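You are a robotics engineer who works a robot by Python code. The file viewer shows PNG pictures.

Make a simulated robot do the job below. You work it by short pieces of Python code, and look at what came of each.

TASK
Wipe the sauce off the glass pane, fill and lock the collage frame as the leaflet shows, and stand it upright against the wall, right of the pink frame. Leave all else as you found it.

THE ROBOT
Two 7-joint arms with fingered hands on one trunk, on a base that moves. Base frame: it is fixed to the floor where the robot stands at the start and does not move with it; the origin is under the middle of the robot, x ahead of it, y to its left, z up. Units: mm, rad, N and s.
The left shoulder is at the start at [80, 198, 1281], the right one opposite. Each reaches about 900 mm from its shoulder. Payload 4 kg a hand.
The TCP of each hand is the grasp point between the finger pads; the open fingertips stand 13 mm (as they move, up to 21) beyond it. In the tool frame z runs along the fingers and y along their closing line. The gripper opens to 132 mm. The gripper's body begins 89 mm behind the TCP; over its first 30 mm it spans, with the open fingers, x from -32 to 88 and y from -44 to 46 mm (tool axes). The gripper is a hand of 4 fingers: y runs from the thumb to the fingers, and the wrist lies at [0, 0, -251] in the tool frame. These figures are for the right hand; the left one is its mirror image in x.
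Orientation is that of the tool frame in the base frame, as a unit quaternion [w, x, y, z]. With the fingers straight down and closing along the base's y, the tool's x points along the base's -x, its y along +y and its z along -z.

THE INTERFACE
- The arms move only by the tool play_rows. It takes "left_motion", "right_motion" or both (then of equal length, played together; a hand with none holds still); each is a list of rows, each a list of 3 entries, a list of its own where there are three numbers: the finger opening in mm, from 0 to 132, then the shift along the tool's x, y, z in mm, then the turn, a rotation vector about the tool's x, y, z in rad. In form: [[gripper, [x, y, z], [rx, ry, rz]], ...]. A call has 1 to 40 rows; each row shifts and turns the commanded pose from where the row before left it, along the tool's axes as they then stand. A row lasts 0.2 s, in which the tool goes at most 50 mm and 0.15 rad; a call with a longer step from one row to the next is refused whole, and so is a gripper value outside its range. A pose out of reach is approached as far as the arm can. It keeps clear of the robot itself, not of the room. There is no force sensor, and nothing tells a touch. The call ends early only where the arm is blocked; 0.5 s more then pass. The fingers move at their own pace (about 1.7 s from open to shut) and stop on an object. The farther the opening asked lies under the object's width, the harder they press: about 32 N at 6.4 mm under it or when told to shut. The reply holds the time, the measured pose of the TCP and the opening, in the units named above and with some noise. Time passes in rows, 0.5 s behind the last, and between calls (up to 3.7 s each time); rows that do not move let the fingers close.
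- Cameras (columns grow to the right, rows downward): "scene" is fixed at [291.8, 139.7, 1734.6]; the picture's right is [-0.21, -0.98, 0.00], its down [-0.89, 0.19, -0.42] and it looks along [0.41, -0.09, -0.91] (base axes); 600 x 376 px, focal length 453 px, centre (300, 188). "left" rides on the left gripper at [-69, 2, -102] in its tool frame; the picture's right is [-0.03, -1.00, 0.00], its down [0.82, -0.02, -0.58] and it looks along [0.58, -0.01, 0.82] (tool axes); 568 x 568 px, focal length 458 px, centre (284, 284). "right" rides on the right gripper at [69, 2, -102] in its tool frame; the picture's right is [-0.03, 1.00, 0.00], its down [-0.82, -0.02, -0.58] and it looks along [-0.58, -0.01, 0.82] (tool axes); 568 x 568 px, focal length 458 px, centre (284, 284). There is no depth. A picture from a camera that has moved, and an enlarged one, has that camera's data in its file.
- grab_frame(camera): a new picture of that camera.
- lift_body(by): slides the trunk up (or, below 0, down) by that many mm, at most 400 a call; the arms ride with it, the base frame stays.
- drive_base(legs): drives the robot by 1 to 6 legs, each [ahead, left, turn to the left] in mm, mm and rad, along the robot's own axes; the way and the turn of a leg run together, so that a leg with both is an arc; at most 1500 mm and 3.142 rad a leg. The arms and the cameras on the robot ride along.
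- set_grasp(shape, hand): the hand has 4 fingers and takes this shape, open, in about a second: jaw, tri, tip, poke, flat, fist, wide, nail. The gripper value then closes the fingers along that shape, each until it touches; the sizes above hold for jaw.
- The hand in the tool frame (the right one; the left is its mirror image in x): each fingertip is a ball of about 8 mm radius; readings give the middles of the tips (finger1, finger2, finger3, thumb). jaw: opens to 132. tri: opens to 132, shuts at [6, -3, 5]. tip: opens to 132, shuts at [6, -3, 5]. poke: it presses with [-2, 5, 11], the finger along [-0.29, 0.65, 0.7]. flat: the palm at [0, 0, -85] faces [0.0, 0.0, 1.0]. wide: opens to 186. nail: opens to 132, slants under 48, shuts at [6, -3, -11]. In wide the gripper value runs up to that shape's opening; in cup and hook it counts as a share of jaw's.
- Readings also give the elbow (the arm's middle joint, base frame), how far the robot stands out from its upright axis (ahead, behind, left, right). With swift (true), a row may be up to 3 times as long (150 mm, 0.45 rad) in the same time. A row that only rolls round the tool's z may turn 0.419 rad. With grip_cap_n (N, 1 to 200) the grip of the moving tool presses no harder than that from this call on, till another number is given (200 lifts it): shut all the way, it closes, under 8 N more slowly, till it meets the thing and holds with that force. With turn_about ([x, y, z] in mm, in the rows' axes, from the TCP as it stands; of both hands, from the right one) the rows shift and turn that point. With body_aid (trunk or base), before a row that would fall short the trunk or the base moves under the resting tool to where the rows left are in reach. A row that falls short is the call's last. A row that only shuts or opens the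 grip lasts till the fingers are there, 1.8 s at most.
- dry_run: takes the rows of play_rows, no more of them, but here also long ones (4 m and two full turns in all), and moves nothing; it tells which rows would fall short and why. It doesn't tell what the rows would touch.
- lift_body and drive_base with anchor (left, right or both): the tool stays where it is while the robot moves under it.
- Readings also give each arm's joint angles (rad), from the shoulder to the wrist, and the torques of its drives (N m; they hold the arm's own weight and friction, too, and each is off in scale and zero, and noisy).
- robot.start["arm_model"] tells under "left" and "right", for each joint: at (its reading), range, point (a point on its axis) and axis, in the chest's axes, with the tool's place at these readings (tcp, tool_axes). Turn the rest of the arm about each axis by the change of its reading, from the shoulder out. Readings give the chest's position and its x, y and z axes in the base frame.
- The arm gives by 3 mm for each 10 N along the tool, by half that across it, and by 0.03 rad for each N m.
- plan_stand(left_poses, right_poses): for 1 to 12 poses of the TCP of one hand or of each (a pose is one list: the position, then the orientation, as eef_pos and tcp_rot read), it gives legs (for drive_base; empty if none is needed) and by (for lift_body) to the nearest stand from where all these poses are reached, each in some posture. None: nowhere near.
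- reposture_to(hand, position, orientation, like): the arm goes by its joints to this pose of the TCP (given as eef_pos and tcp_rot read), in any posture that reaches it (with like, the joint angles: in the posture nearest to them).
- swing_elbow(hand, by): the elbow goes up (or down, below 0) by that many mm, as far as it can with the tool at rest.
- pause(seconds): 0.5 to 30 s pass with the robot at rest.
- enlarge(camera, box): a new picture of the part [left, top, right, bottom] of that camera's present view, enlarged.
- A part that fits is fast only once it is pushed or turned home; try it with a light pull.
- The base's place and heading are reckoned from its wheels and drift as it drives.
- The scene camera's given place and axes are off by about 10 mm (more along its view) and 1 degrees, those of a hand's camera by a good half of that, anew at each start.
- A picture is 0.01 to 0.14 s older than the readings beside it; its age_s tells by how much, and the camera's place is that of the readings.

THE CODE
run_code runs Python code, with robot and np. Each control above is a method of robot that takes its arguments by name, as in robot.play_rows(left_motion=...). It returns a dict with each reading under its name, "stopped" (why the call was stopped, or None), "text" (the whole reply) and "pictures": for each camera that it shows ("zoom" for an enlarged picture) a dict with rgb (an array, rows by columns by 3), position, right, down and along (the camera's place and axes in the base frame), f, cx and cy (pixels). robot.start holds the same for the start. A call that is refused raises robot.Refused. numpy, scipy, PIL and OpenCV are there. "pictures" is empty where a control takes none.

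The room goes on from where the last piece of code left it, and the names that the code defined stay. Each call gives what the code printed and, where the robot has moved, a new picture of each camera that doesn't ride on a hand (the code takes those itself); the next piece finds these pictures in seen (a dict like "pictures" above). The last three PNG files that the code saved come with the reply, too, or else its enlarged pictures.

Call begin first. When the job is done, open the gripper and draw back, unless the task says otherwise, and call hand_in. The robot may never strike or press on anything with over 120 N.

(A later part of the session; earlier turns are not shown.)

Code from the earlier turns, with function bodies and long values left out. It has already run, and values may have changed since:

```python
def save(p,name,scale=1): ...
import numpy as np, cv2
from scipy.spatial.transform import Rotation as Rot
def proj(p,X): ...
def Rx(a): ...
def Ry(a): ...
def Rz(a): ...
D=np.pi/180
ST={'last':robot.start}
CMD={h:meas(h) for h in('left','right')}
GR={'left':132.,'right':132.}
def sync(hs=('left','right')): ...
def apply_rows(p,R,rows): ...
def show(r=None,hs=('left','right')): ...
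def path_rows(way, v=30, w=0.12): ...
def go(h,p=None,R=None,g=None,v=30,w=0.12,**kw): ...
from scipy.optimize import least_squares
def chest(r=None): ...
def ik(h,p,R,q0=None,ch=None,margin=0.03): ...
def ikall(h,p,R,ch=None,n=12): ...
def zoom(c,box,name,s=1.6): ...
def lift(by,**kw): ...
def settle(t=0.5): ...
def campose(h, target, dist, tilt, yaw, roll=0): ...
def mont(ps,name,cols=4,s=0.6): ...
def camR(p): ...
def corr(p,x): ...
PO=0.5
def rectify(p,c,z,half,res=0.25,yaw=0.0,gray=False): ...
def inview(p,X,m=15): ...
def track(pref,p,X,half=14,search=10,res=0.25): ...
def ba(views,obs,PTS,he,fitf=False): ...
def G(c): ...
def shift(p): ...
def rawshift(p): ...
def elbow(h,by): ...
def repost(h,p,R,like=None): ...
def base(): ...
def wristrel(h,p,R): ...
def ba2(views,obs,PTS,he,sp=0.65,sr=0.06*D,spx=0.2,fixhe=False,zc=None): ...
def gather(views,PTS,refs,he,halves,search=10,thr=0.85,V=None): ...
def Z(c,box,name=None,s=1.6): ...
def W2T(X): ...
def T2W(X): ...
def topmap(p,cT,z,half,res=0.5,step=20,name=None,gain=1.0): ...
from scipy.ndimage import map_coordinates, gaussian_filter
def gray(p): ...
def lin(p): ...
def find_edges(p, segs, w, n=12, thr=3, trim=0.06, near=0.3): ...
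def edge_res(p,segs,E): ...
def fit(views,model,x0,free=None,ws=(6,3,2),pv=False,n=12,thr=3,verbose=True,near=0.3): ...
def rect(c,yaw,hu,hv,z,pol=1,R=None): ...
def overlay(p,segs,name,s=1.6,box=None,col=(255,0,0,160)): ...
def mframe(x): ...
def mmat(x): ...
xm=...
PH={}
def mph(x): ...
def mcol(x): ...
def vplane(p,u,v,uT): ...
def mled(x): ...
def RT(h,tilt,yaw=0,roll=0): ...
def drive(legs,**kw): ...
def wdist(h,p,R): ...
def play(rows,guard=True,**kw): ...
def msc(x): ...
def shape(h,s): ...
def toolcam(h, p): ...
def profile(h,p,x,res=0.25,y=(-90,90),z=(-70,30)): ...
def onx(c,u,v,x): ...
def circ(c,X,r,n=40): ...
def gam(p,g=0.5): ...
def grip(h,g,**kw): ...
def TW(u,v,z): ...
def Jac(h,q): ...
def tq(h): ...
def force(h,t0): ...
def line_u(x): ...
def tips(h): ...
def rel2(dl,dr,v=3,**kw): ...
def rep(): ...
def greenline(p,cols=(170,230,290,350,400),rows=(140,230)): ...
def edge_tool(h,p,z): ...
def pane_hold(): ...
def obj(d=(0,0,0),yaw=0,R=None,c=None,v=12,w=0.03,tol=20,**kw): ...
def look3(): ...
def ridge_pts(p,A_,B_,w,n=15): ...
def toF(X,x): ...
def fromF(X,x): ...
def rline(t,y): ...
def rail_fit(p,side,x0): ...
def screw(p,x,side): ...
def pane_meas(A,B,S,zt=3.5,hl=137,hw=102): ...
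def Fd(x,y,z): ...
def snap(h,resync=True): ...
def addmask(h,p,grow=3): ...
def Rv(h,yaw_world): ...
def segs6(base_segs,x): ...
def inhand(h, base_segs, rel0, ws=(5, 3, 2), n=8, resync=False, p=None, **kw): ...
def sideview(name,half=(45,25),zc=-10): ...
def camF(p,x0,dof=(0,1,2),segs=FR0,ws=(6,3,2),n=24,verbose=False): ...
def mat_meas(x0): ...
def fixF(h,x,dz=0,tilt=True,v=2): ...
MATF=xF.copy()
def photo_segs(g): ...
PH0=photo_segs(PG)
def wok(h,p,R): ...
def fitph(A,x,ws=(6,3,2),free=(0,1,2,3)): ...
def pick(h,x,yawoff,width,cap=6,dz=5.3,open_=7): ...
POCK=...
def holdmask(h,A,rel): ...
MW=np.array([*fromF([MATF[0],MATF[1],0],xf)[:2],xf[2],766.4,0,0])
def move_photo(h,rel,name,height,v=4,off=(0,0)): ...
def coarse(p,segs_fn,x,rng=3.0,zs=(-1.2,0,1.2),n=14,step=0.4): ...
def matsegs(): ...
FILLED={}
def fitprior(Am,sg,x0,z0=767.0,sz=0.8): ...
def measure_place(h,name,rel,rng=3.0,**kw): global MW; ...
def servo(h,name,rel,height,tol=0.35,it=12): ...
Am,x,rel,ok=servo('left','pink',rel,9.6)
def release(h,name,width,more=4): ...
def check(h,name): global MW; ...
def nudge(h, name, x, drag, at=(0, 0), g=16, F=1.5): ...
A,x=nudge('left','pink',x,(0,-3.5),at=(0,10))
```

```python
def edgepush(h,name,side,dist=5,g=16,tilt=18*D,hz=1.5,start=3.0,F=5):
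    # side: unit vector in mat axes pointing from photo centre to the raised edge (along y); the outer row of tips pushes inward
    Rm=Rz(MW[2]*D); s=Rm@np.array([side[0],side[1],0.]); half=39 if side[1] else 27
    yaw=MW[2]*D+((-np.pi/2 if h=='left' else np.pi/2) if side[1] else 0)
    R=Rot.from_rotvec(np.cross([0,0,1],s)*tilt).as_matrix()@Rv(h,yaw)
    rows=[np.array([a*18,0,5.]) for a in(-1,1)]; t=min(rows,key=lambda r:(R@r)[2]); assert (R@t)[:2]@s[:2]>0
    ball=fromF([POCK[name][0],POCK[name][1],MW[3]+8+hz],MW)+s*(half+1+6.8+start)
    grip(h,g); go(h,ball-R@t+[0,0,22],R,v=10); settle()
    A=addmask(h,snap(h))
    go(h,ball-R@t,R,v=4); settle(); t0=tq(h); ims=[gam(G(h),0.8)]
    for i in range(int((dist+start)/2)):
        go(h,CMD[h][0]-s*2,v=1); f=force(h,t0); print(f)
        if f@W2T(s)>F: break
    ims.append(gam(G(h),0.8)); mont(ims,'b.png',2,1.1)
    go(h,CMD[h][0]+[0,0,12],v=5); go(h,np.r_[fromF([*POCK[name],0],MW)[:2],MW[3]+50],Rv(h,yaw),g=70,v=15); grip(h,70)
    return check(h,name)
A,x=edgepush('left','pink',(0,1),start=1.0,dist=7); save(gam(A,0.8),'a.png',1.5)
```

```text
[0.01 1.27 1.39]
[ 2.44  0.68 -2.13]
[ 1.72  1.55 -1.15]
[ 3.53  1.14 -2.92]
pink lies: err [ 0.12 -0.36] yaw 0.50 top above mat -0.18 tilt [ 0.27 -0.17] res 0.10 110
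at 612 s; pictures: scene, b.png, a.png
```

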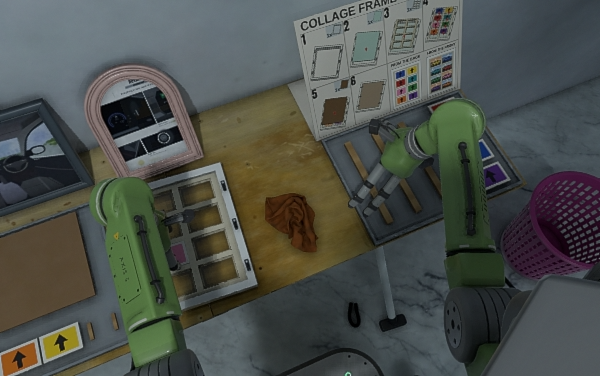

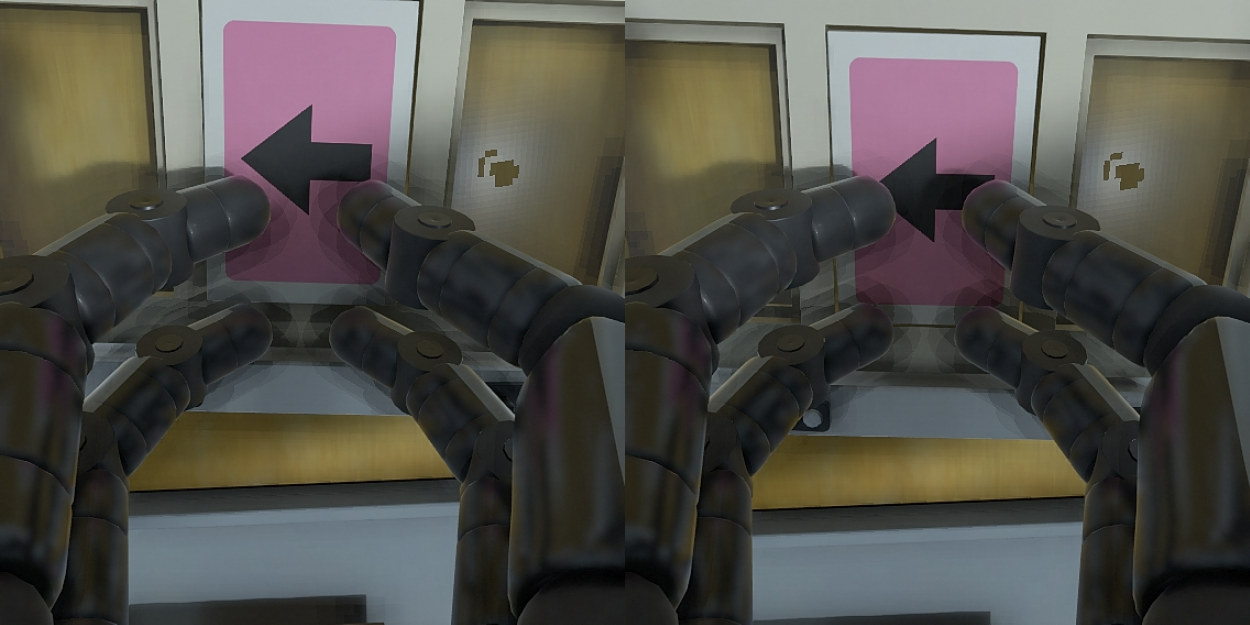

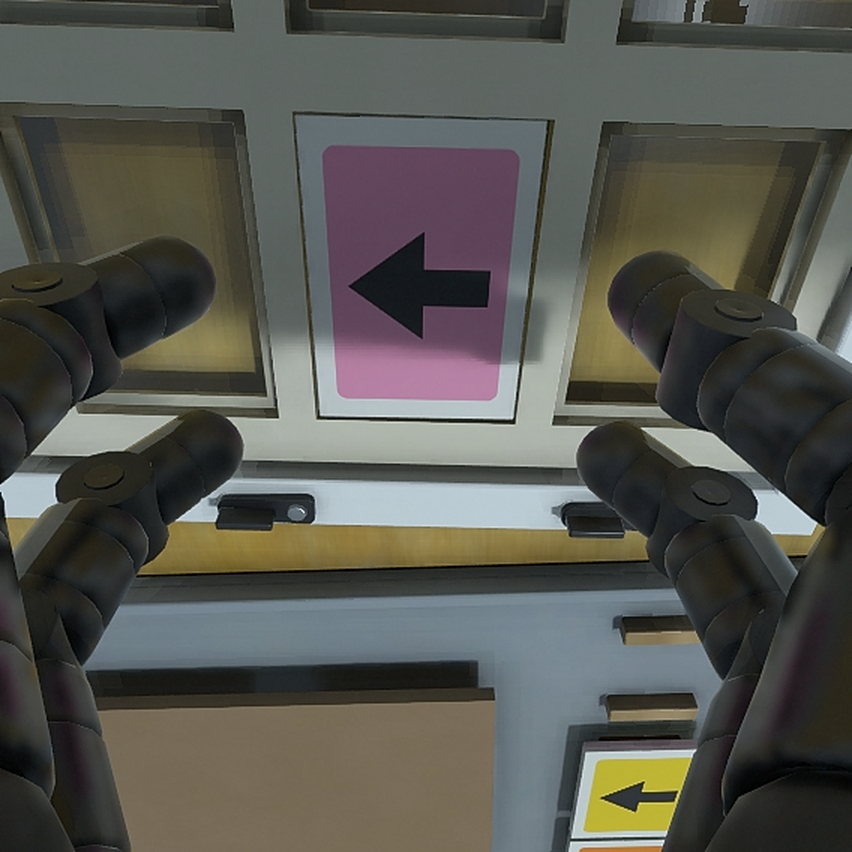

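```python
def route(h,p,R,g=None,v=30):
    # straight if my guard allows, else with a forward bulge
    for bulge in(0,40,80,120):
        mid=(CMD[h][0]+np.array(p))/2+T2W([bulge,0,0]); Rm=CMD[h][1]@Rot.from_rotvec(Rot.from_matrix(CMD[h][1].T@R).as_rotvec()/2).as_matrix()
        rows=path_rows([{h:(mid,Rm,g)},{h:(p,R,g)}],v,0.12); q,Rq=CMD[h]; m0=min(0,wok(h,q,Rq))-2; good=True
        for row in rows[h]:
            q,Rq=apply_rows(q,Rq,[row]); good&=wok(h,q,Rq)>=m0
        if good: break
    return play(rows)
def fetch(h,name,yawoff,width,dz=5.3):
    x=np.r_[PH[name][:4],0,0]
    route(h,[x[0],x[1],822],Rv(h,x[2]*D+yawoff),g=width+12); settle()
    A=addmask(h,snap(h)); x=coarse(A,lambda y:segs6(PH0,y),x,rng=6,zs=(0,),n=6,step=0.6); x=fitph(A,x,ws=(4,2)); print(name,'at',x[:4],'was',PH[name][:4],'res',np.median(np.abs(fit.r)))
    A,x,rel=pick(h,x,yawoff,width,dz=dz)
    assert abs(rel[0][2]-dz)<2 and abs(x[4])<3 and abs(x[5])<3
    go(h,CMD[h][0]+[0,0,42],v=12)
    return rel
def bring(h,name,rel,height,off=(0,0)):
    Ro=Rz(MW[2]*D); t=fromF([POCK[name][0],POCK[name][1],MW[3]+48],MW); R=Ro@rel[1].T
    route(h,t-R@rel[0],R,v=25); settle()
    Am,x,rel,e=measure_place(h,name,rel,rng=5)
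    move_photo(h,rel,name,height+5,v=8); Am,x,rel,e=measure_place(h,name,rel)
    move_photo(h,rel,name,height+0.4,v=3,off=off)
    return rel
def servo(h,name,rel,height,tol=0.3,it=14,off=(0,0)):
    for i in range(it):
        Am,x,rel,e=measure_place(h,name,rel); e=e-np.array(off)
        eyaw=x[2]-MW[2]; ez=x[3]-MW[3]-height
        worst=max(abs(e[0])+abs(eyaw)*D*39*0.5,abs(e[1])+abs(eyaw)*D*27*0.5)
        if worst<tol+0.1 and -0.9<ez<1.2: return Am,x,rel,True
        g=0.65; P,R=CMD[h]
        go(h,P-Rz(MW[2]*D)@np.array([g*e[0],g*e[1],0.8*ez if (ez<-0.6 or ez>1.0) else 0]),Rz(-0.7*eyaw*D if abs(eyaw)>0.4 else 0)@R,v=2,w=0.02); settle()
    return Am,x,rel,False
rel=fetch('left','teal',-np.pi/2,54)
rel=bring('left','teal',rel,9.4,off=(0,-0.3))
Am,x,rel,ok=servo('left','teal',rel,9.4,off=(0,-0.3)); print(ok)
overlay(gam(Am,0.8),segs6(PH0,x)+segs6(matsegs(),MW),'c.png',1.4)
```

```text
teal at [439.92 738.09  11.56 769.78] was [438.15 738.59  11.65 767.84] res 0.11619765546643535
pre-grasp miss [-1.45  0.54  0.13]
open 49.8 F [ 0.26  0.02 -0.78]
rel before lift [0.08 0.11 5.69]
lifted [437.89 737.38  12.3  776.46   0.15   0.17] rel [0.07 0.12 5.66] 49.8 0.13167734324711264 112
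n 191 res 0.14 inl 0.99 mat [645.7  306.91   7.44 766.47] | err [0.32 0.85] yaw -0.29 h 47.7 tilt [ 1.16 -0.66]
n 217 res 0.11 inl 1.00 mat [645.65 306.55   7.42 767.52] | err [-0.44 -0.11] yaw -0.01 h 13.5 tilt [-0.13  0.65]
n 224 res 0.11 inl 1.00 mat [645.31 307.48   7.41 767.44] | err [ 0.48 -0.38] yaw -0.05 h 10.1 tilt [ 0.16 -0.29]
n 232 res 0.11 inl 1.00 mat [645.63 306.58   7.38 767.2 ] | err [-0.34 -0.08] yaw -0.05 h 10.3 tilt [ 0.16 -0.31]
True
at 636 s; pictures: scene, c.png
```

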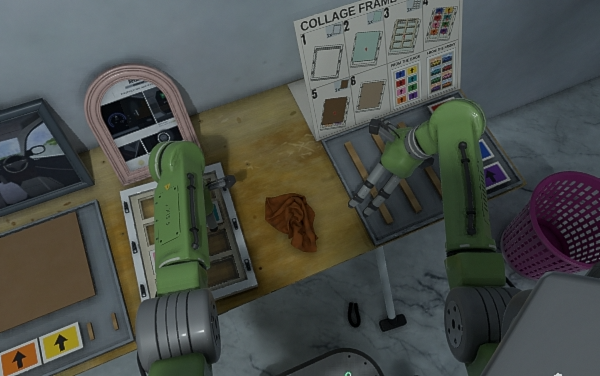

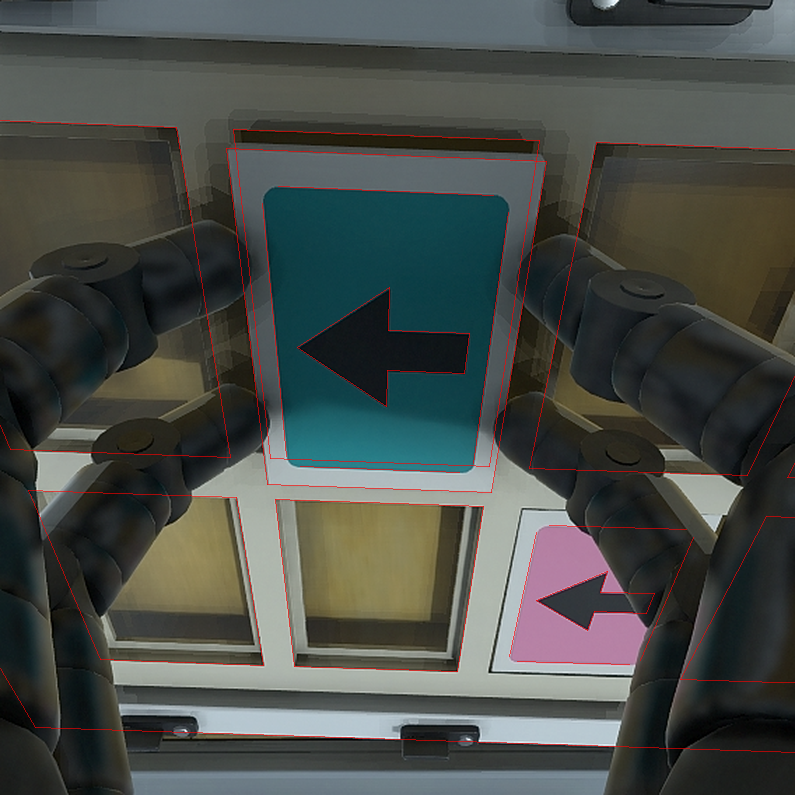

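```python
A,x=release('left','teal',54); save(gam(A,0.8),'a.png',1.3)
```

```text
teal lies: err [-0.3   0.13] yaw -0.13 top above mat -0.05 tilt [ 0.29 -0.28] res 0.07 110
at 639 s; pictures: scene, a.png
```

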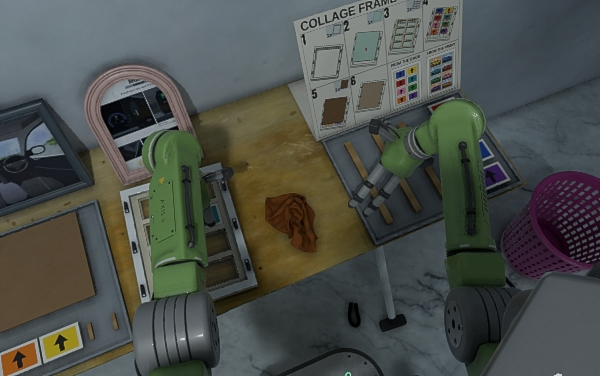

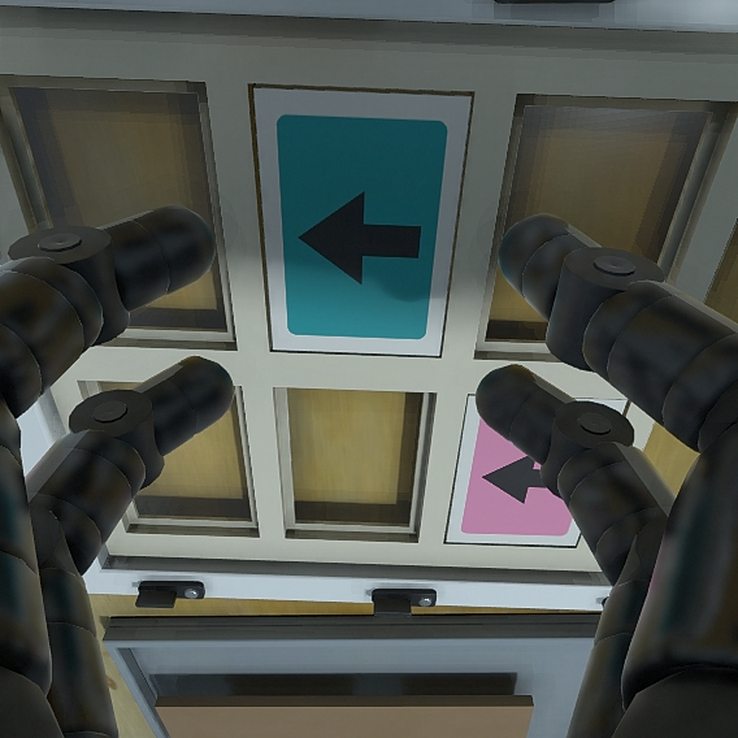

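```python
go('left',CMD['left'][0]+[0,0,15],v=15)
rel=fetch('left','yellow',-np.pi/2,54,dz=5.8)
rel=bring('left','yellow',rel,15.0,off=(-0.15,-0.3))
Am,x,rel,ok=servo('left','yellow',rel,14.8,off=(-0.15,-0.3)); print(ok)
overlay(gam(Am,0.8),segs6(PH0,x)+segs6(matsegs(),MW),'c.png',1.4); show(hs=['left'])
```

```text
yellow at [472.03 577.94  11.44 769.78] was [471.15 577.31  11.64 768.27] res 0.11827293885928791
pre-grasp miss [-0.51 -0.41 -0.79]
open 50.1 F [-0.52 -0.51  1.25]
rel before lift [ 0.01 -0.41  5.95]
lifted [470.99 574.67  11.19 776.58  -0.28   0.28] rel [-0.03 -0.47  6.03] 50.1 0.13517557188861037 103
n 134 res 0.08 inl 1.00 mat [644.02 307.4    7.36 767.38] | err [ 3.91 -3.36] yaw -2.10 h 50.0 tilt [-6.54 -9.51]
DRY: left hand would fall short: row 3, 4 (row 3: the arm is stretched; short by 4.0 mm and 0.017 rad; the last pose is in reach with the trunk moved by -50.0 mm; with body_aid the robot looks for a place from which the rows are in reach)
left fingertips at the last pose, as now bent (base frame): [[761.0, 261.0, 783.0], [754.0, 296.0, 789.0], [737.0, 293.0, 790.0], [741.0, 258.0, 785.0]]
Traceback (most recent call last):
  File "code89", line 28, in move_photo
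    go(h,t-R@rel[0],R,v=v,w=0.08); settle()
    ~~^^^^^^^^^^^^^^^^^^^^^^^^^^^
  File "code5", line 66, in go
    def go(h,p=None,R=None,g=None,v=30,w=0.12,**kw): return play(path_rows([{h:(p,R,g)}],v,w),**kw)
                                                            ~~~~^^^^^^^^^^^^^^^^^^^^^^^^^^^^^^^^^^^
  File "code36", line 14, in play
    return _play0(rows,**kw)
  File "code20", line 9, in play
    print('DRY:',t[:700]); raise Stop('dry')
                           ^^^^^^^^^^^^^^^^^
Stop: dry
at 658 s; pictures: scene
```

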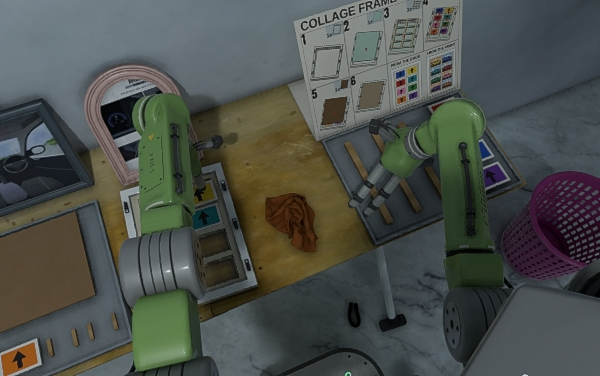

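```python
r=settle(); print(r['left_opening'],r['left_fingertips']); show(hs=['left'])
save(gam(G('left'),0.8),'a.png',1.4); S=Z('scene',[0,150,300,376]); save(gam(S,0.7),'b.png',2)
```

```text
0.0 [[-17.5, 5.8, 5.5], [18.2, 6.4, 5.3], [16.8, -5.1, 5.5], [-18.3, -5.5, 4.2]]
left pos [754.5 272.4 819.5] err [ 1.04 -0.47 -0.73] rot err [-0.04 -0.2   0.03] open 0.0 q [-0.185, 0.714, 0.501, 0.197, 0.525, -1.698, 0.648] elb [456.1, 267.7, 1156.3]
stopped None t 658.9 base [140.3, 60.5, 0.196] chest [141.8, 57.5, 1308.7]
at 659 s; pictures: scene, a.png, b.png
```

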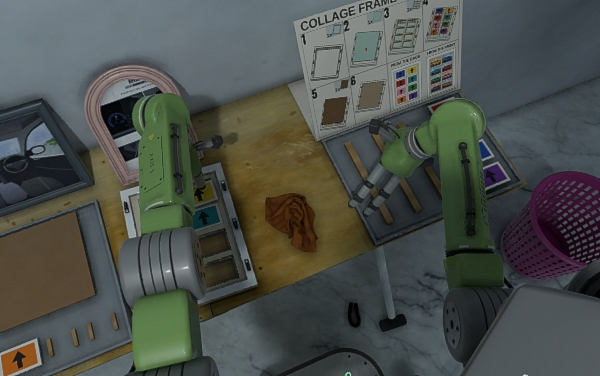

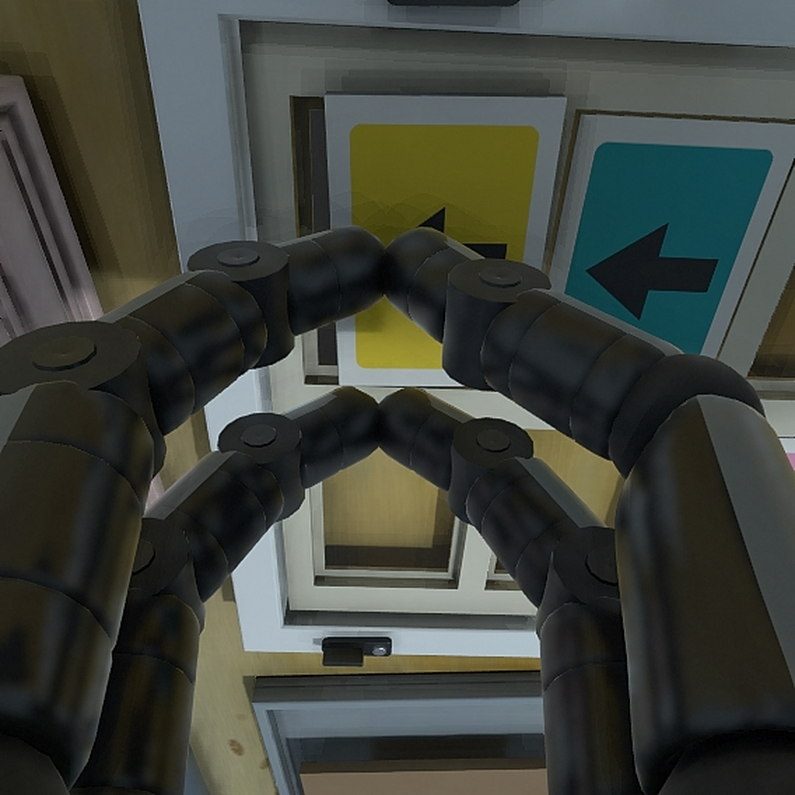

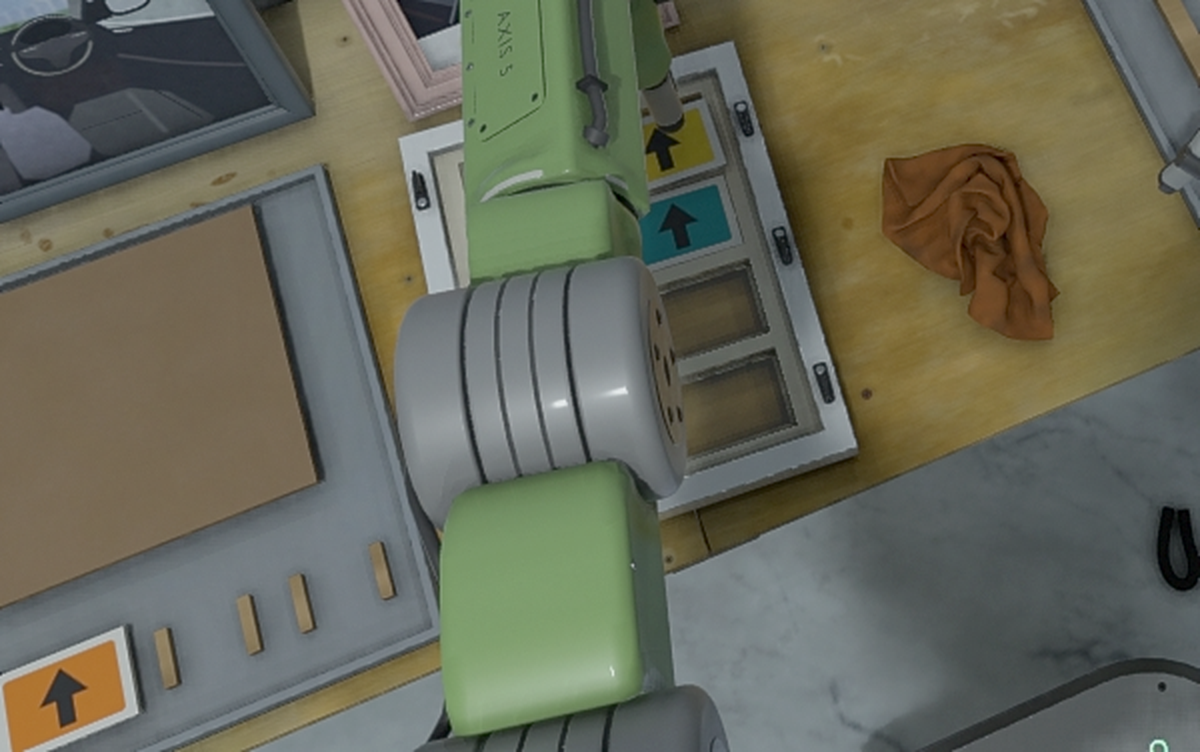

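```python
grip('left',80); go('left',CMD['left'][0]+[0,0,45],v=15); lift(-50)
A=addmask('left',snap('left'))
sg=[s for s in matsegs() if np.abs(((s[0]+s[1])/2)[:2]-POCK['yellow']).max()>41 or abs(((s[0]+s[1])/2)[0]-99)>29]
M0=MW.copy(); MW=fitprior(A,sg,coarse(A,lambda y:segs6(sg,y),M0))
def findphoto(A,c,yaws,z,rng=8):
    best=None
    for yw in yaws:
        x=coarse(A,lambda y:segs6(PH0[4:],y),np.r_[c[:2],yw,z,0,0],rng=rng,zs=(0,),n=5,step=0.8)
        x=fit([A],lambda y:segs6(PH0[4:],y),x,ws=(8,4,2),n=10,verbose=False); s=(np.abs(fit.r)<0.6).sum()
        if best is None or s>best[0]: best=(s,x)
    return best
def inpocket(name,x):
    e=toF([x[0],x[1],0],MW)[:2]-np.array(POCK[name]); print(name,'err',e,'yaw %.2f'%(x[2]-MW[2]),'top above mat %.2f'%(x[3]-MW[3]),'tilt',x[4:6]); return e
s,x=findphoto(A,fromF([91,-47,0],MW),[MW[2]+a for a in(-5,0,5)],MW[3]+4.6); print(s); inpocket('yellow',x)
overlay(gam(A,0.8),segs6(PH0,x)+segs6(matsegs(),MW),'c.png',1.5)
```

```text
110
yellow err [-8.78 -3.16] yaw 1.84 top above mat 4.78 tilt [ 0.48 -0.17]
at 664 s; pictures: scene, c.png
```

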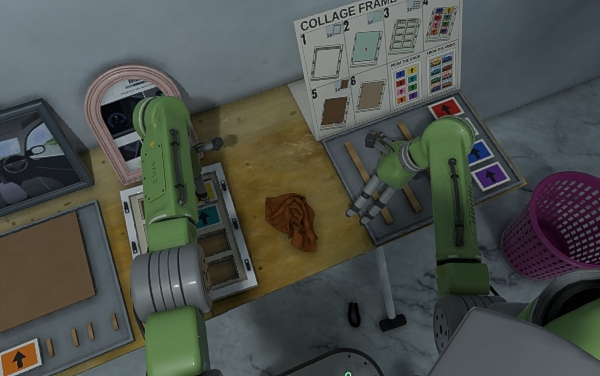

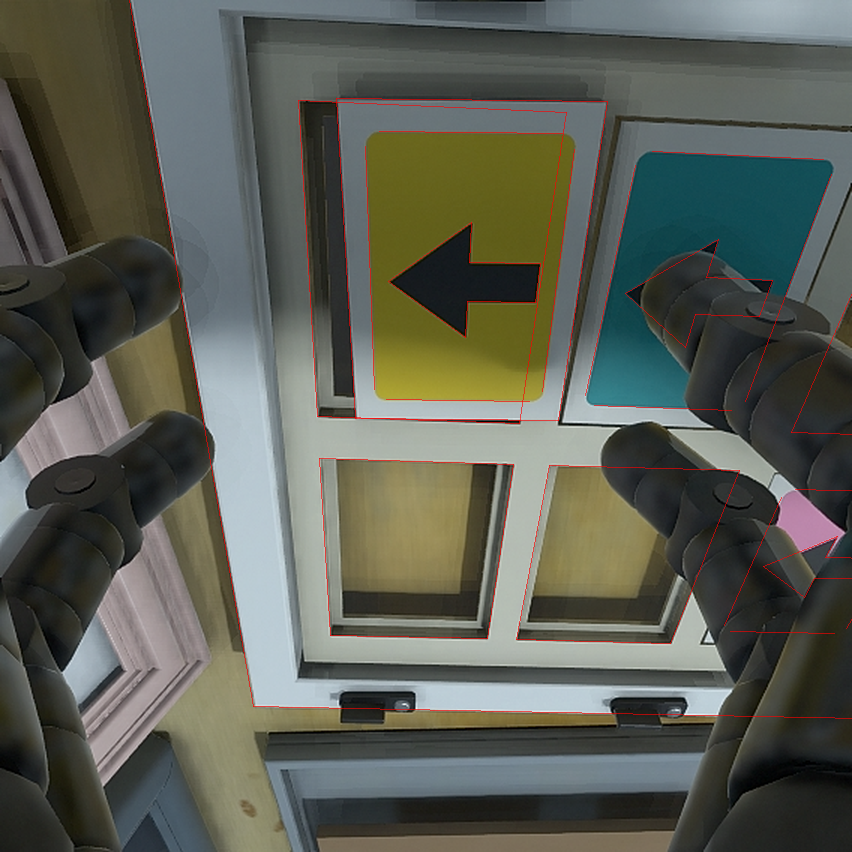

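```python
h='left'; R=Rv(h,x[2]*D-np.pi/2)
go(h,[x[0],x[1],MW[3]+28],R,g=58,v=10); grip(h,58)
def look_loose(h,name,x):
    global MW
    A=addmask(h,snap(h)); x=coarse(A,lambda y:segs6(PH0[4:],y),x,rng=3.2,zs=(-1,0,1),n=5,step=0.8); x=fit([A],lambda y:segs6(PH0[4:],y),x,ws=(6,3,2),n=10,verbose=False)
    P,R=A['tool']; rel=(R.T@(np.array([x[0],x[1],x[3]])-P),R.T@Rz(x[2]*D)@Ry(x[4]*D)@Rx(x[5]*D)); Am=holdmask(h,A,rel); sg=matsegs()
    M0=MW.copy(); M0[3]=767; MW=fitprior(Am,sg,coarse(Am,lambda y:segs6(sg,y),M0)); e=inpocket(name,x); print('   tool above mat %.1f'%(P[2]-MW[3]),'rel',rel[0]); return Am,x,e
Am,x,e=look_loose(h,'yellow',x)
go(h,[x[0],x[1],MW[3]+14.8],Rv(h,x[2]*D-np.pi/2),v=3); settle(); Am,x,e=look_loose(h,'yellow',x)
t0=tq(h); r=grip(h,49.5,grip_cap_n=3); print(r['left_opening'],force(h,t0)); Am,x,e=look_loose(h,'yellow',x)
go(h,CMD[h][0]+Rz(MW[2]*D)@np.array([-5.5-e[0],-e[1],0]),Rz(-(x[2]-MW[2])*D)@CMD[h][1],v=1,w=0.01); settle(); print(force(h,t0))
x[:2]=fromF([99-5.5,-47,0],MW)[:2]; x[2]=MW[2]
Am,x,e=look_loose(h,'yellow',x); overlay(gam(Am,0.8),segs6(PH0,x)+segs6(matsegs(),MW),'c.png',1.5)
```

```text
yellow err [-8.75 -3.22] yaw 1.83 top above mat 4.99 tilt [ 0.2  -0.18]
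   tool above mat 28.9 rel [ 0.45  0.14 23.95]
yellow err [-8.76 -3.1 ] yaw 1.87 top above mat 4.88 tilt [ 0.22 -0.12]
   tool above mat 14.4 rel [-0.82  1.17  9.52]
49.9 [-0.46 -0.09  0.86]
yellow err [-9.28 -3.98] yaw 2.45 top above mat 5.14 tilt [ 1.96 -1.15]
   tool above mat 14.6 rel [-1.47  0.63  9.49]
[ 0.03 -0.53 -0.08]
yellow err [-5.13 -0.84] yaw -0.56 top above mat 5.16 tilt [ 2.55 -1.58]
   tool above mat 14.3 rel [-1.77  0.52  9.14]
at 671 s; pictures: scene, c.png
```

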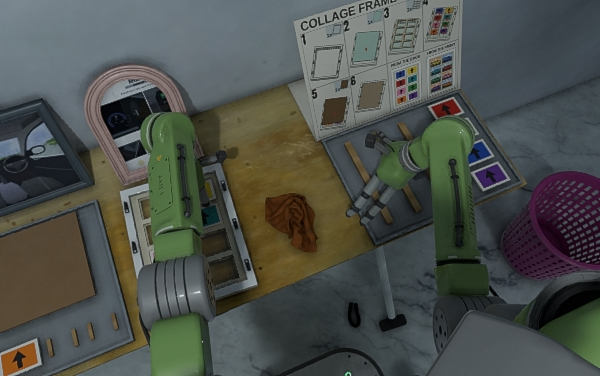

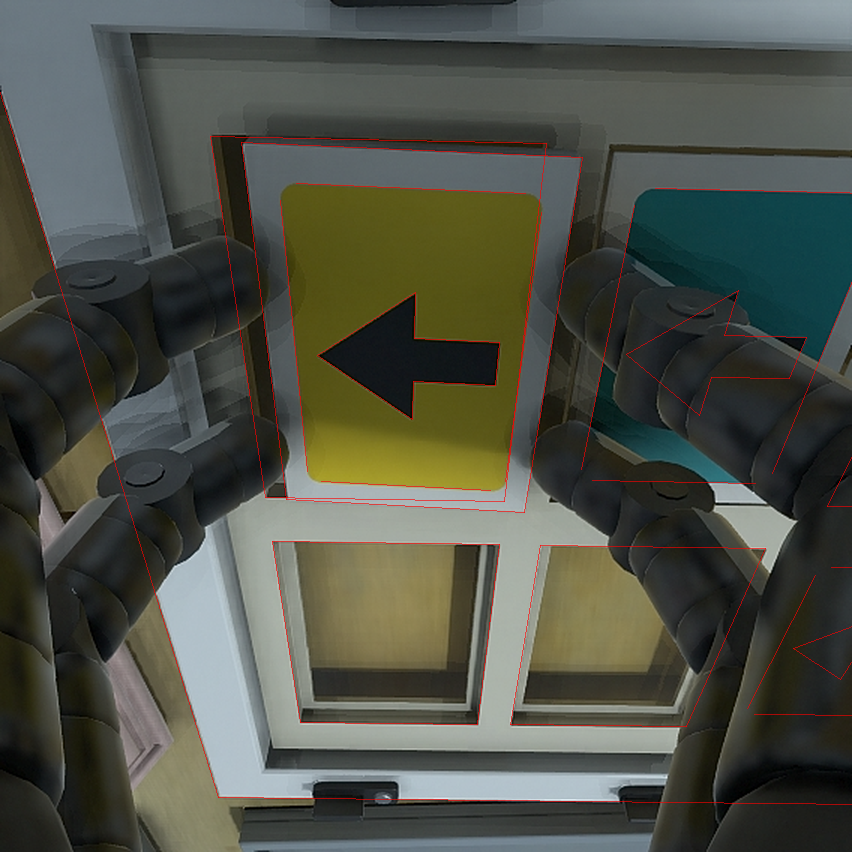

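```python
for i in range(4):
    go(h,CMD[h][0]+Rz(MW[2]*D)@np.array([0,-0.8*e[1],0]),Rz(-0.7*(x[2]-MW[2])*D if abs(x[2]-MW[2])>0.4 else 0)@CMD[h][1],v=1,w=0.01); settle()
    Am,x,e=look_loose(h,'yellow',x)
    if abs(e[1])<0.3: break
grip(h,55); Am,x,e=look_loose(h,'yellow',x)
go(h,CMD[h][0]+[0,0,18],v=4); settle(); Am,x,e=look_loose(h,'yellow',x); overlay(gam(Am,0.8),segs6(PH0,x),'c.png',1.4)
```

```text
yellow err [-3.8  -0.51] yaw 0.13 top above mat 2.71 tilt [ 5.68 -0.11]
   tool above mat 14.3 rel [-2.44  1.35 11.54]
yellow err [-3.78 -0.53] yaw 0.09 top above mat 2.71 tilt [ 5.75 -0.09]
   tool above mat 14.4 rel [-2.68  1.96 11.72]
yellow err [-3.8  -0.61] yaw 0.10 top above mat 2.90 tilt [ 5.85 -0.18]
   tool above mat 14.8 rel [-3.57  1.39 11.89]
yellow err [-3.8  -0.62] yaw 0.11 top above mat 2.92 tilt [ 5.87 -0.2 ]
   tool above mat 14.8 rel [-3.59  1.37 11.85]
yellow err [-3.77 -0.69] yaw 0.12 top above mat 3.04 tilt [ 6.04 -0.32]
   tool above mat 14.9 rel [-3.6   1.58 11.83]
yellow err [-3.78 -0.64] yaw 0.12 top above mat 2.93 tilt [ 5.98 -0.21]
   tool above mat 32.9 rel [-3.89  2.31 29.93]
at 678 s; pictures: scene, c.png
```

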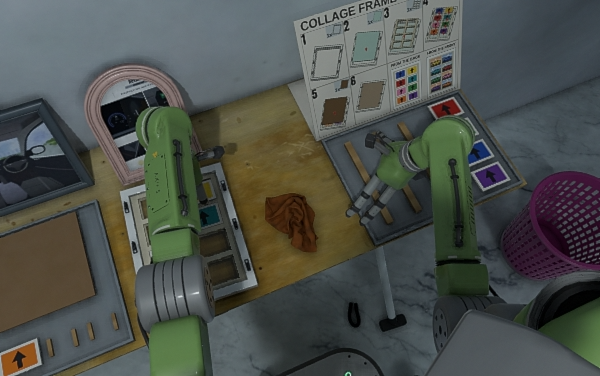

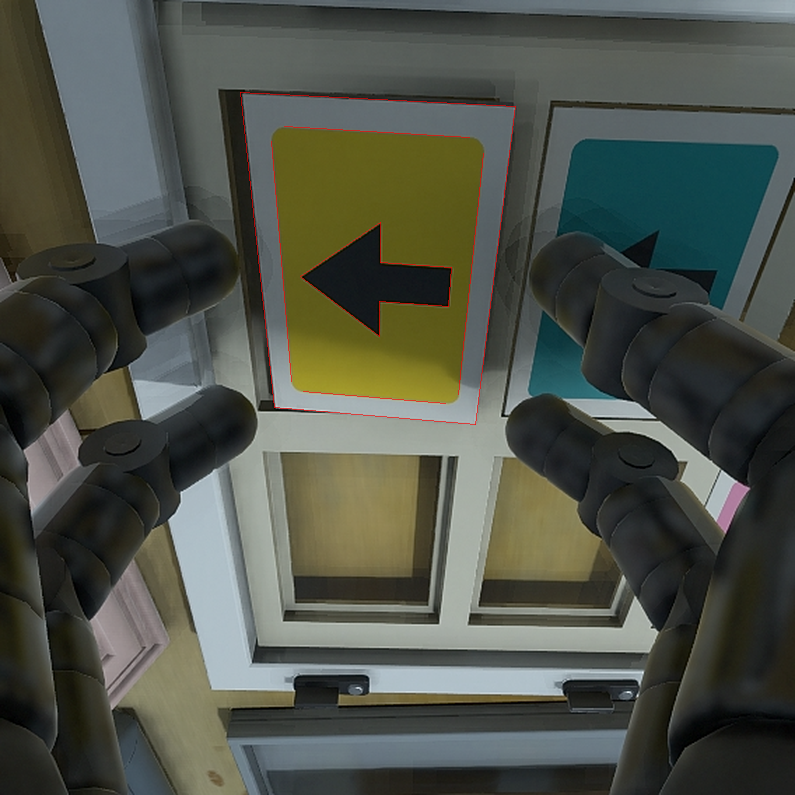

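```python
def edgepush(h,name,side,over,dist=None,g=16,tilt=18*D,hz=1.8,start=2.0,F=4,close_u=True):
    # side: unit vector (mat axes) from photo centre to its raised edge; over: how far the photo is displaced to that side
    Rm=Rz(MW[2]*D); s=Rm@np.array([side[0],side[1],0.]); half=39 if side[1] else 27
    yaw=MW[2]*D+((-np.pi/2 if h=='left' else np.pi/2) if close_u else 0); R0=Rv(h,yaw)
    R=Rot.from_rotvec(np.cross([0,0,1],s)*tilt).as_matrix()@R0
    ax=R0.T@s; t=np.array([18*np.sign(ax[0]),0,5.]) if abs(ax[0])>0.7 else np.array([0,(g/2+8)*np.sign(ax[1]),5.])
    bp=lambda: fromF([POCK[name][0],POCK[name][1],MW[3]+8+hz],MW)+s*(half+over+6.5+start)
    go(h,bp()-R@t+[0,0,22],R,g=g,v=10); grip(h,g)
    A=addmask(h,snap(h)); dz=0
    go(h,bp()-R@t,R,v=4); settle(); t0=tq(h); ims=[gam(G(h),0.8)]
    dist=over+4 if dist is None else dist
    for i in range(int(np.ceil((dist+start)/2))):
        go(h,CMD[h][0]-s*2,v=1); f=force(h,t0); print(f,end=' ')
        if f@W2T(s)>F and i>=2: break
    ims.append(gam(G(h),0.8)); mont(ims,'b.png',2,1.1)
    go(h,CMD[h][0]+[0,0,12],v=5); go(h,np.r_[fromF([*POCK[name],0],MW)[:2],MW[3]+50],R0,g=70 if close_u else 90,v=15); grip(h,GR[h])
    return check(h,name)
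A,x=edgepush('left','yellow',(-1,0),3.8); save(gam(A,0.8),'a.png',1.4)
```

```text
[-0.68  0.45  2.05] [-2.4   0.82  2.75] [-0.4   0.04  1.23] [-2.78  0.63  1.68] [-3.4   1.02  2.55] yellow lies: err [ 0.1  -0.46] yaw 0.63 top above mat 0.28 tilt [ 0.27 -0.21] res 0.08 110
at 689 s; pictures: scene, b.png, a.png
```

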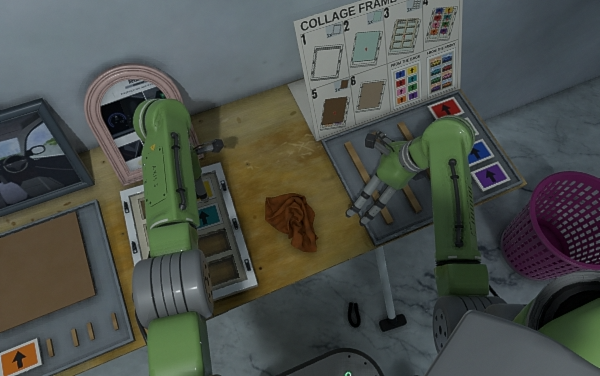

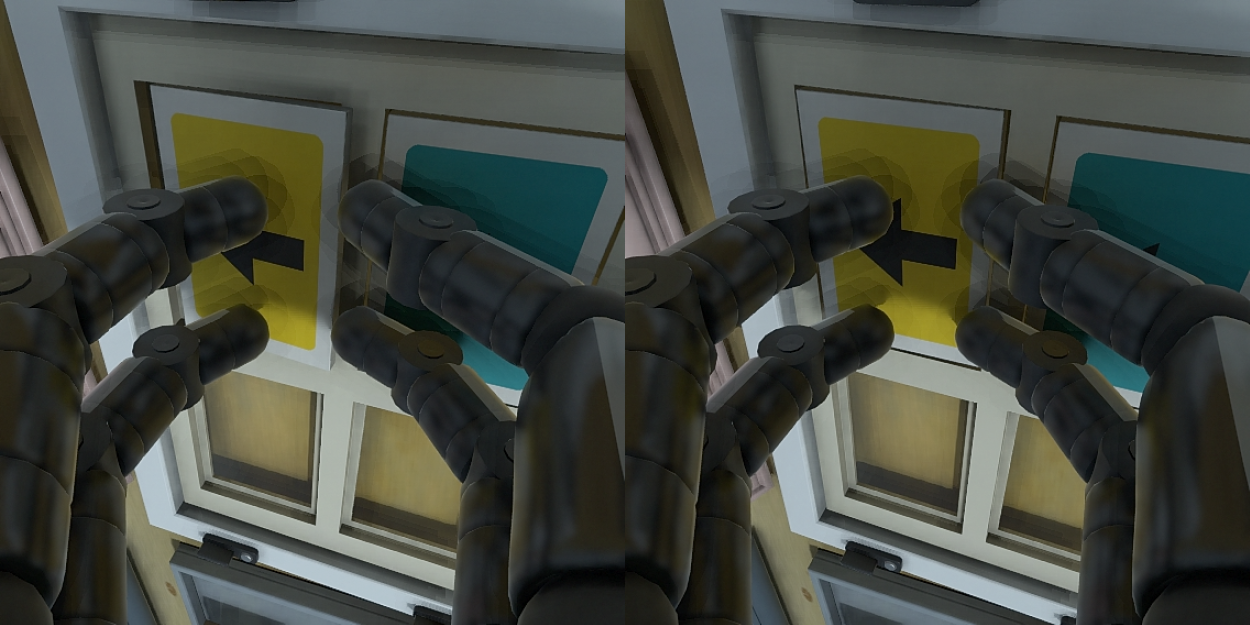

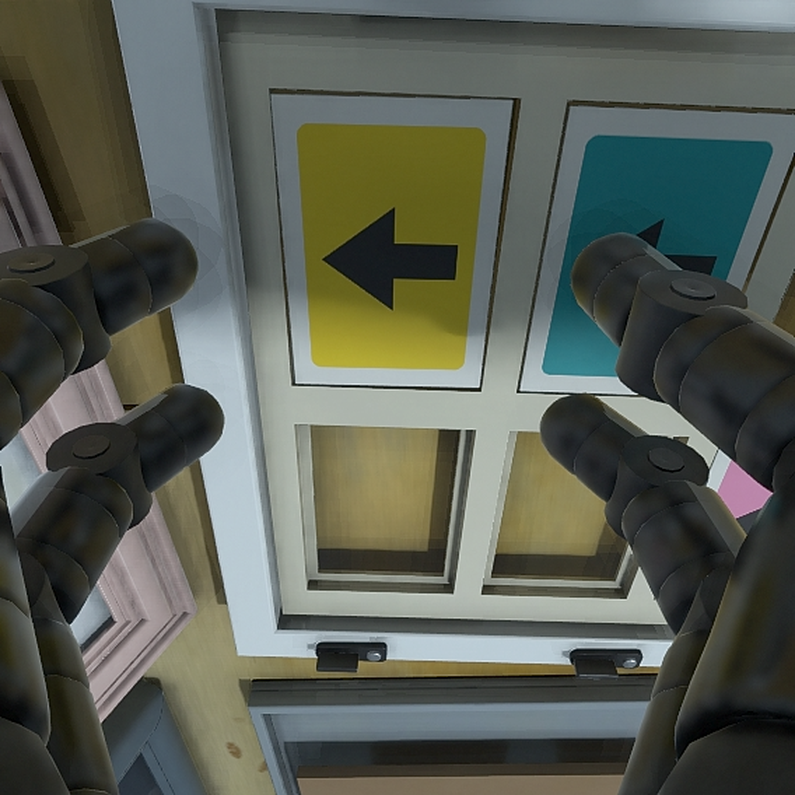

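```python
lift(40)
def pick(h,x,yawoff,width,cap=6,dz=4.0,open_=7):
    R=Rv(h,x[2]*D+yawoff)
    go(h,[x[0],x[1],x[3]+20],R,g=width+open_,v=12); settle()
    A=addmask(h,snap(h)); x=fitph(A,x,ws=(8,4,2)); R=Rv(h,x[2]*D+yawoff)
    go(h,[x[0],x[1],x[3]+dz],R,v=4); settle()
    for i in range(3):
        A=addmask(h,snap(h)); x=fitph(A,x,ws=(8,4,2)); d=np.array([x[0],x[1],x[3]+dz])-A['tool'][0]; print('pre-grasp miss',d)
        if np.abs(d[:2]).max()<1.0 and -0.5<d[2]<0.9: break
        go(h,CMD[h][0]+0.7*d,v=1); settle()
    t0=tq(h); r=grip(h,0,grip_cap_n=cap); print('open',r[h+'_opening'],'F',force(h,t0))
    A=addmask(h,snap(h,False)); x=fitph(A,x); P_,R_=A['tool']; rel=(R_.T@(np.r_[x[:2],x[3]]-P_),R_.T@Rz(x[2]*D)); print('rel before lift',rel[0])
    go(h,CMD[h][0]+[0,0,8],v=2.5); settle()
    A,x,rel=inhand(h,PH0,rel,ws=(6,3,2),verbose=False); print('lifted',x,'rel',rel[0],ST['last'][h+'_opening'],np.median(np.abs(fit.r)),len(fit.r))
    # fix the finger aim a little under the width, so that they do not run shut
    return A,x,rel
def bring(h,name,rel,height,off=(0,0),v=18):
    Ro=Rz(MW[2]*D); t=fromF([POCK[name][0],POCK[name][1],MW[3]+40],MW); R=Ro@rel[1].T
    route(h,t-R@rel[0],R,v=v); r=settle(); assert r[h+'_opening']>45,'lost'
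    Am,x,rel,e=measure_place(h,name,rel,rng=5); print('rel',rel[0])
    move_photo(h,rel,name,height+5,v=8); Am,x,rel,e=measure_place(h,name,rel)
    move_photo(h,rel,name,height+0.4,v=3,off=off)
    return rel
rel=fetch('left','orange',0,78,dz=4.0)
hgt=13-rel[0][2]+1.9
rel=bring('left','orange',rel,hgt)
Am,x,rel,ok=servo('left','orange',rel,hgt,off=(0.25,0)); print(ok)
overlay(gam(Am,0.8),segs6(PH0,x)+segs6(matsegs(),MW),'c.png',1.4); show(hs=['left'])
```

```text
orange at [454.54 656.94  11.57 768.1 ] was [454.66 657.86  11.65 768.07] res 0.11609744085359426
pre-grasp miss [-0.44 -0.12 -5.25]
pre-grasp miss [-0.25 -1.17 -5.34]
pre-grasp miss [-0.51  0.11 -5.14]
open 73.2 F [ 0.7  -0.03 -1.79]
rel before lift [0.96 1.94 6.64]
lifted [455.06 658.36  16.43 770.81  -1.98  -0.57] rel [-0.35  2.85  5.49] 73.3 0.18839917795897124 47
PROBLEM: None
[]
left pos [454.8 656.6 812.2] err [ -0.71  -0.33 -11.52] rot err [ 0.04  0.09 -0.15] open 37.6 q [0.756, -0.007, 1.236, 0.339, 0.611, -1.897, 1.426] elb [274.8, 403.4, 1101.8]
stopped None t 708.5 base [140.3, 60.5, 0.196] chest [140.5, 58.2, 1291.8]
Traceback (most recent call last):
  File "code96", line 17, in fetch
    go(h,CMD[h][0]+[0,0,42],v=12)
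    ~~^^^^^^^^^^^^^^^^^^^^^^^^^^^
  File "code5", line 66, in go
    def go(h,p=None,R=None,g=None,v=30,w=0.12,**kw): return play(path_rows([{h:(p,R,g)}],v,w),**kw)
                                                            ~~~~^^^^^^^^^^^^^^^^^^^^^^^^^^^^^^^^^^^
  File "code36", line 14, in play
    return _play0(rows,**kw)
  File "code20", line 16, in play
    raise Stop(r['stopped'])
Stop: None
at 709 s; pictures: scene
```

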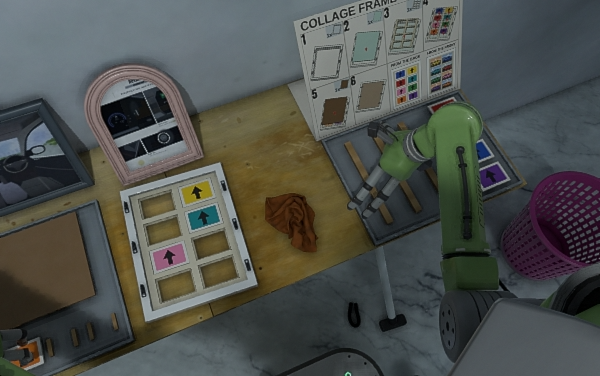

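```python
sync(['left']); grip('left',100); go('left',CMD['left'][0]+[0,0,25],v=10); settle()
A=addmask('left',snap('left')); s,x=findphoto(A,PH['orange'][:2],[11.6+a for a in(-6,0,6)],768.2); print(s,x)
overlay(gam(A,0.8),segs6(PH0,x),'a.png',1.5); S=Z('scene',[0,290,140,376]); save(gam(S,0.7),'b.png',1.6)
```

```text
110 [455.95 650.76  11.47 769.37   0.26  -0.03]
at 714 s; pictures: scene, a.png, b.png
```

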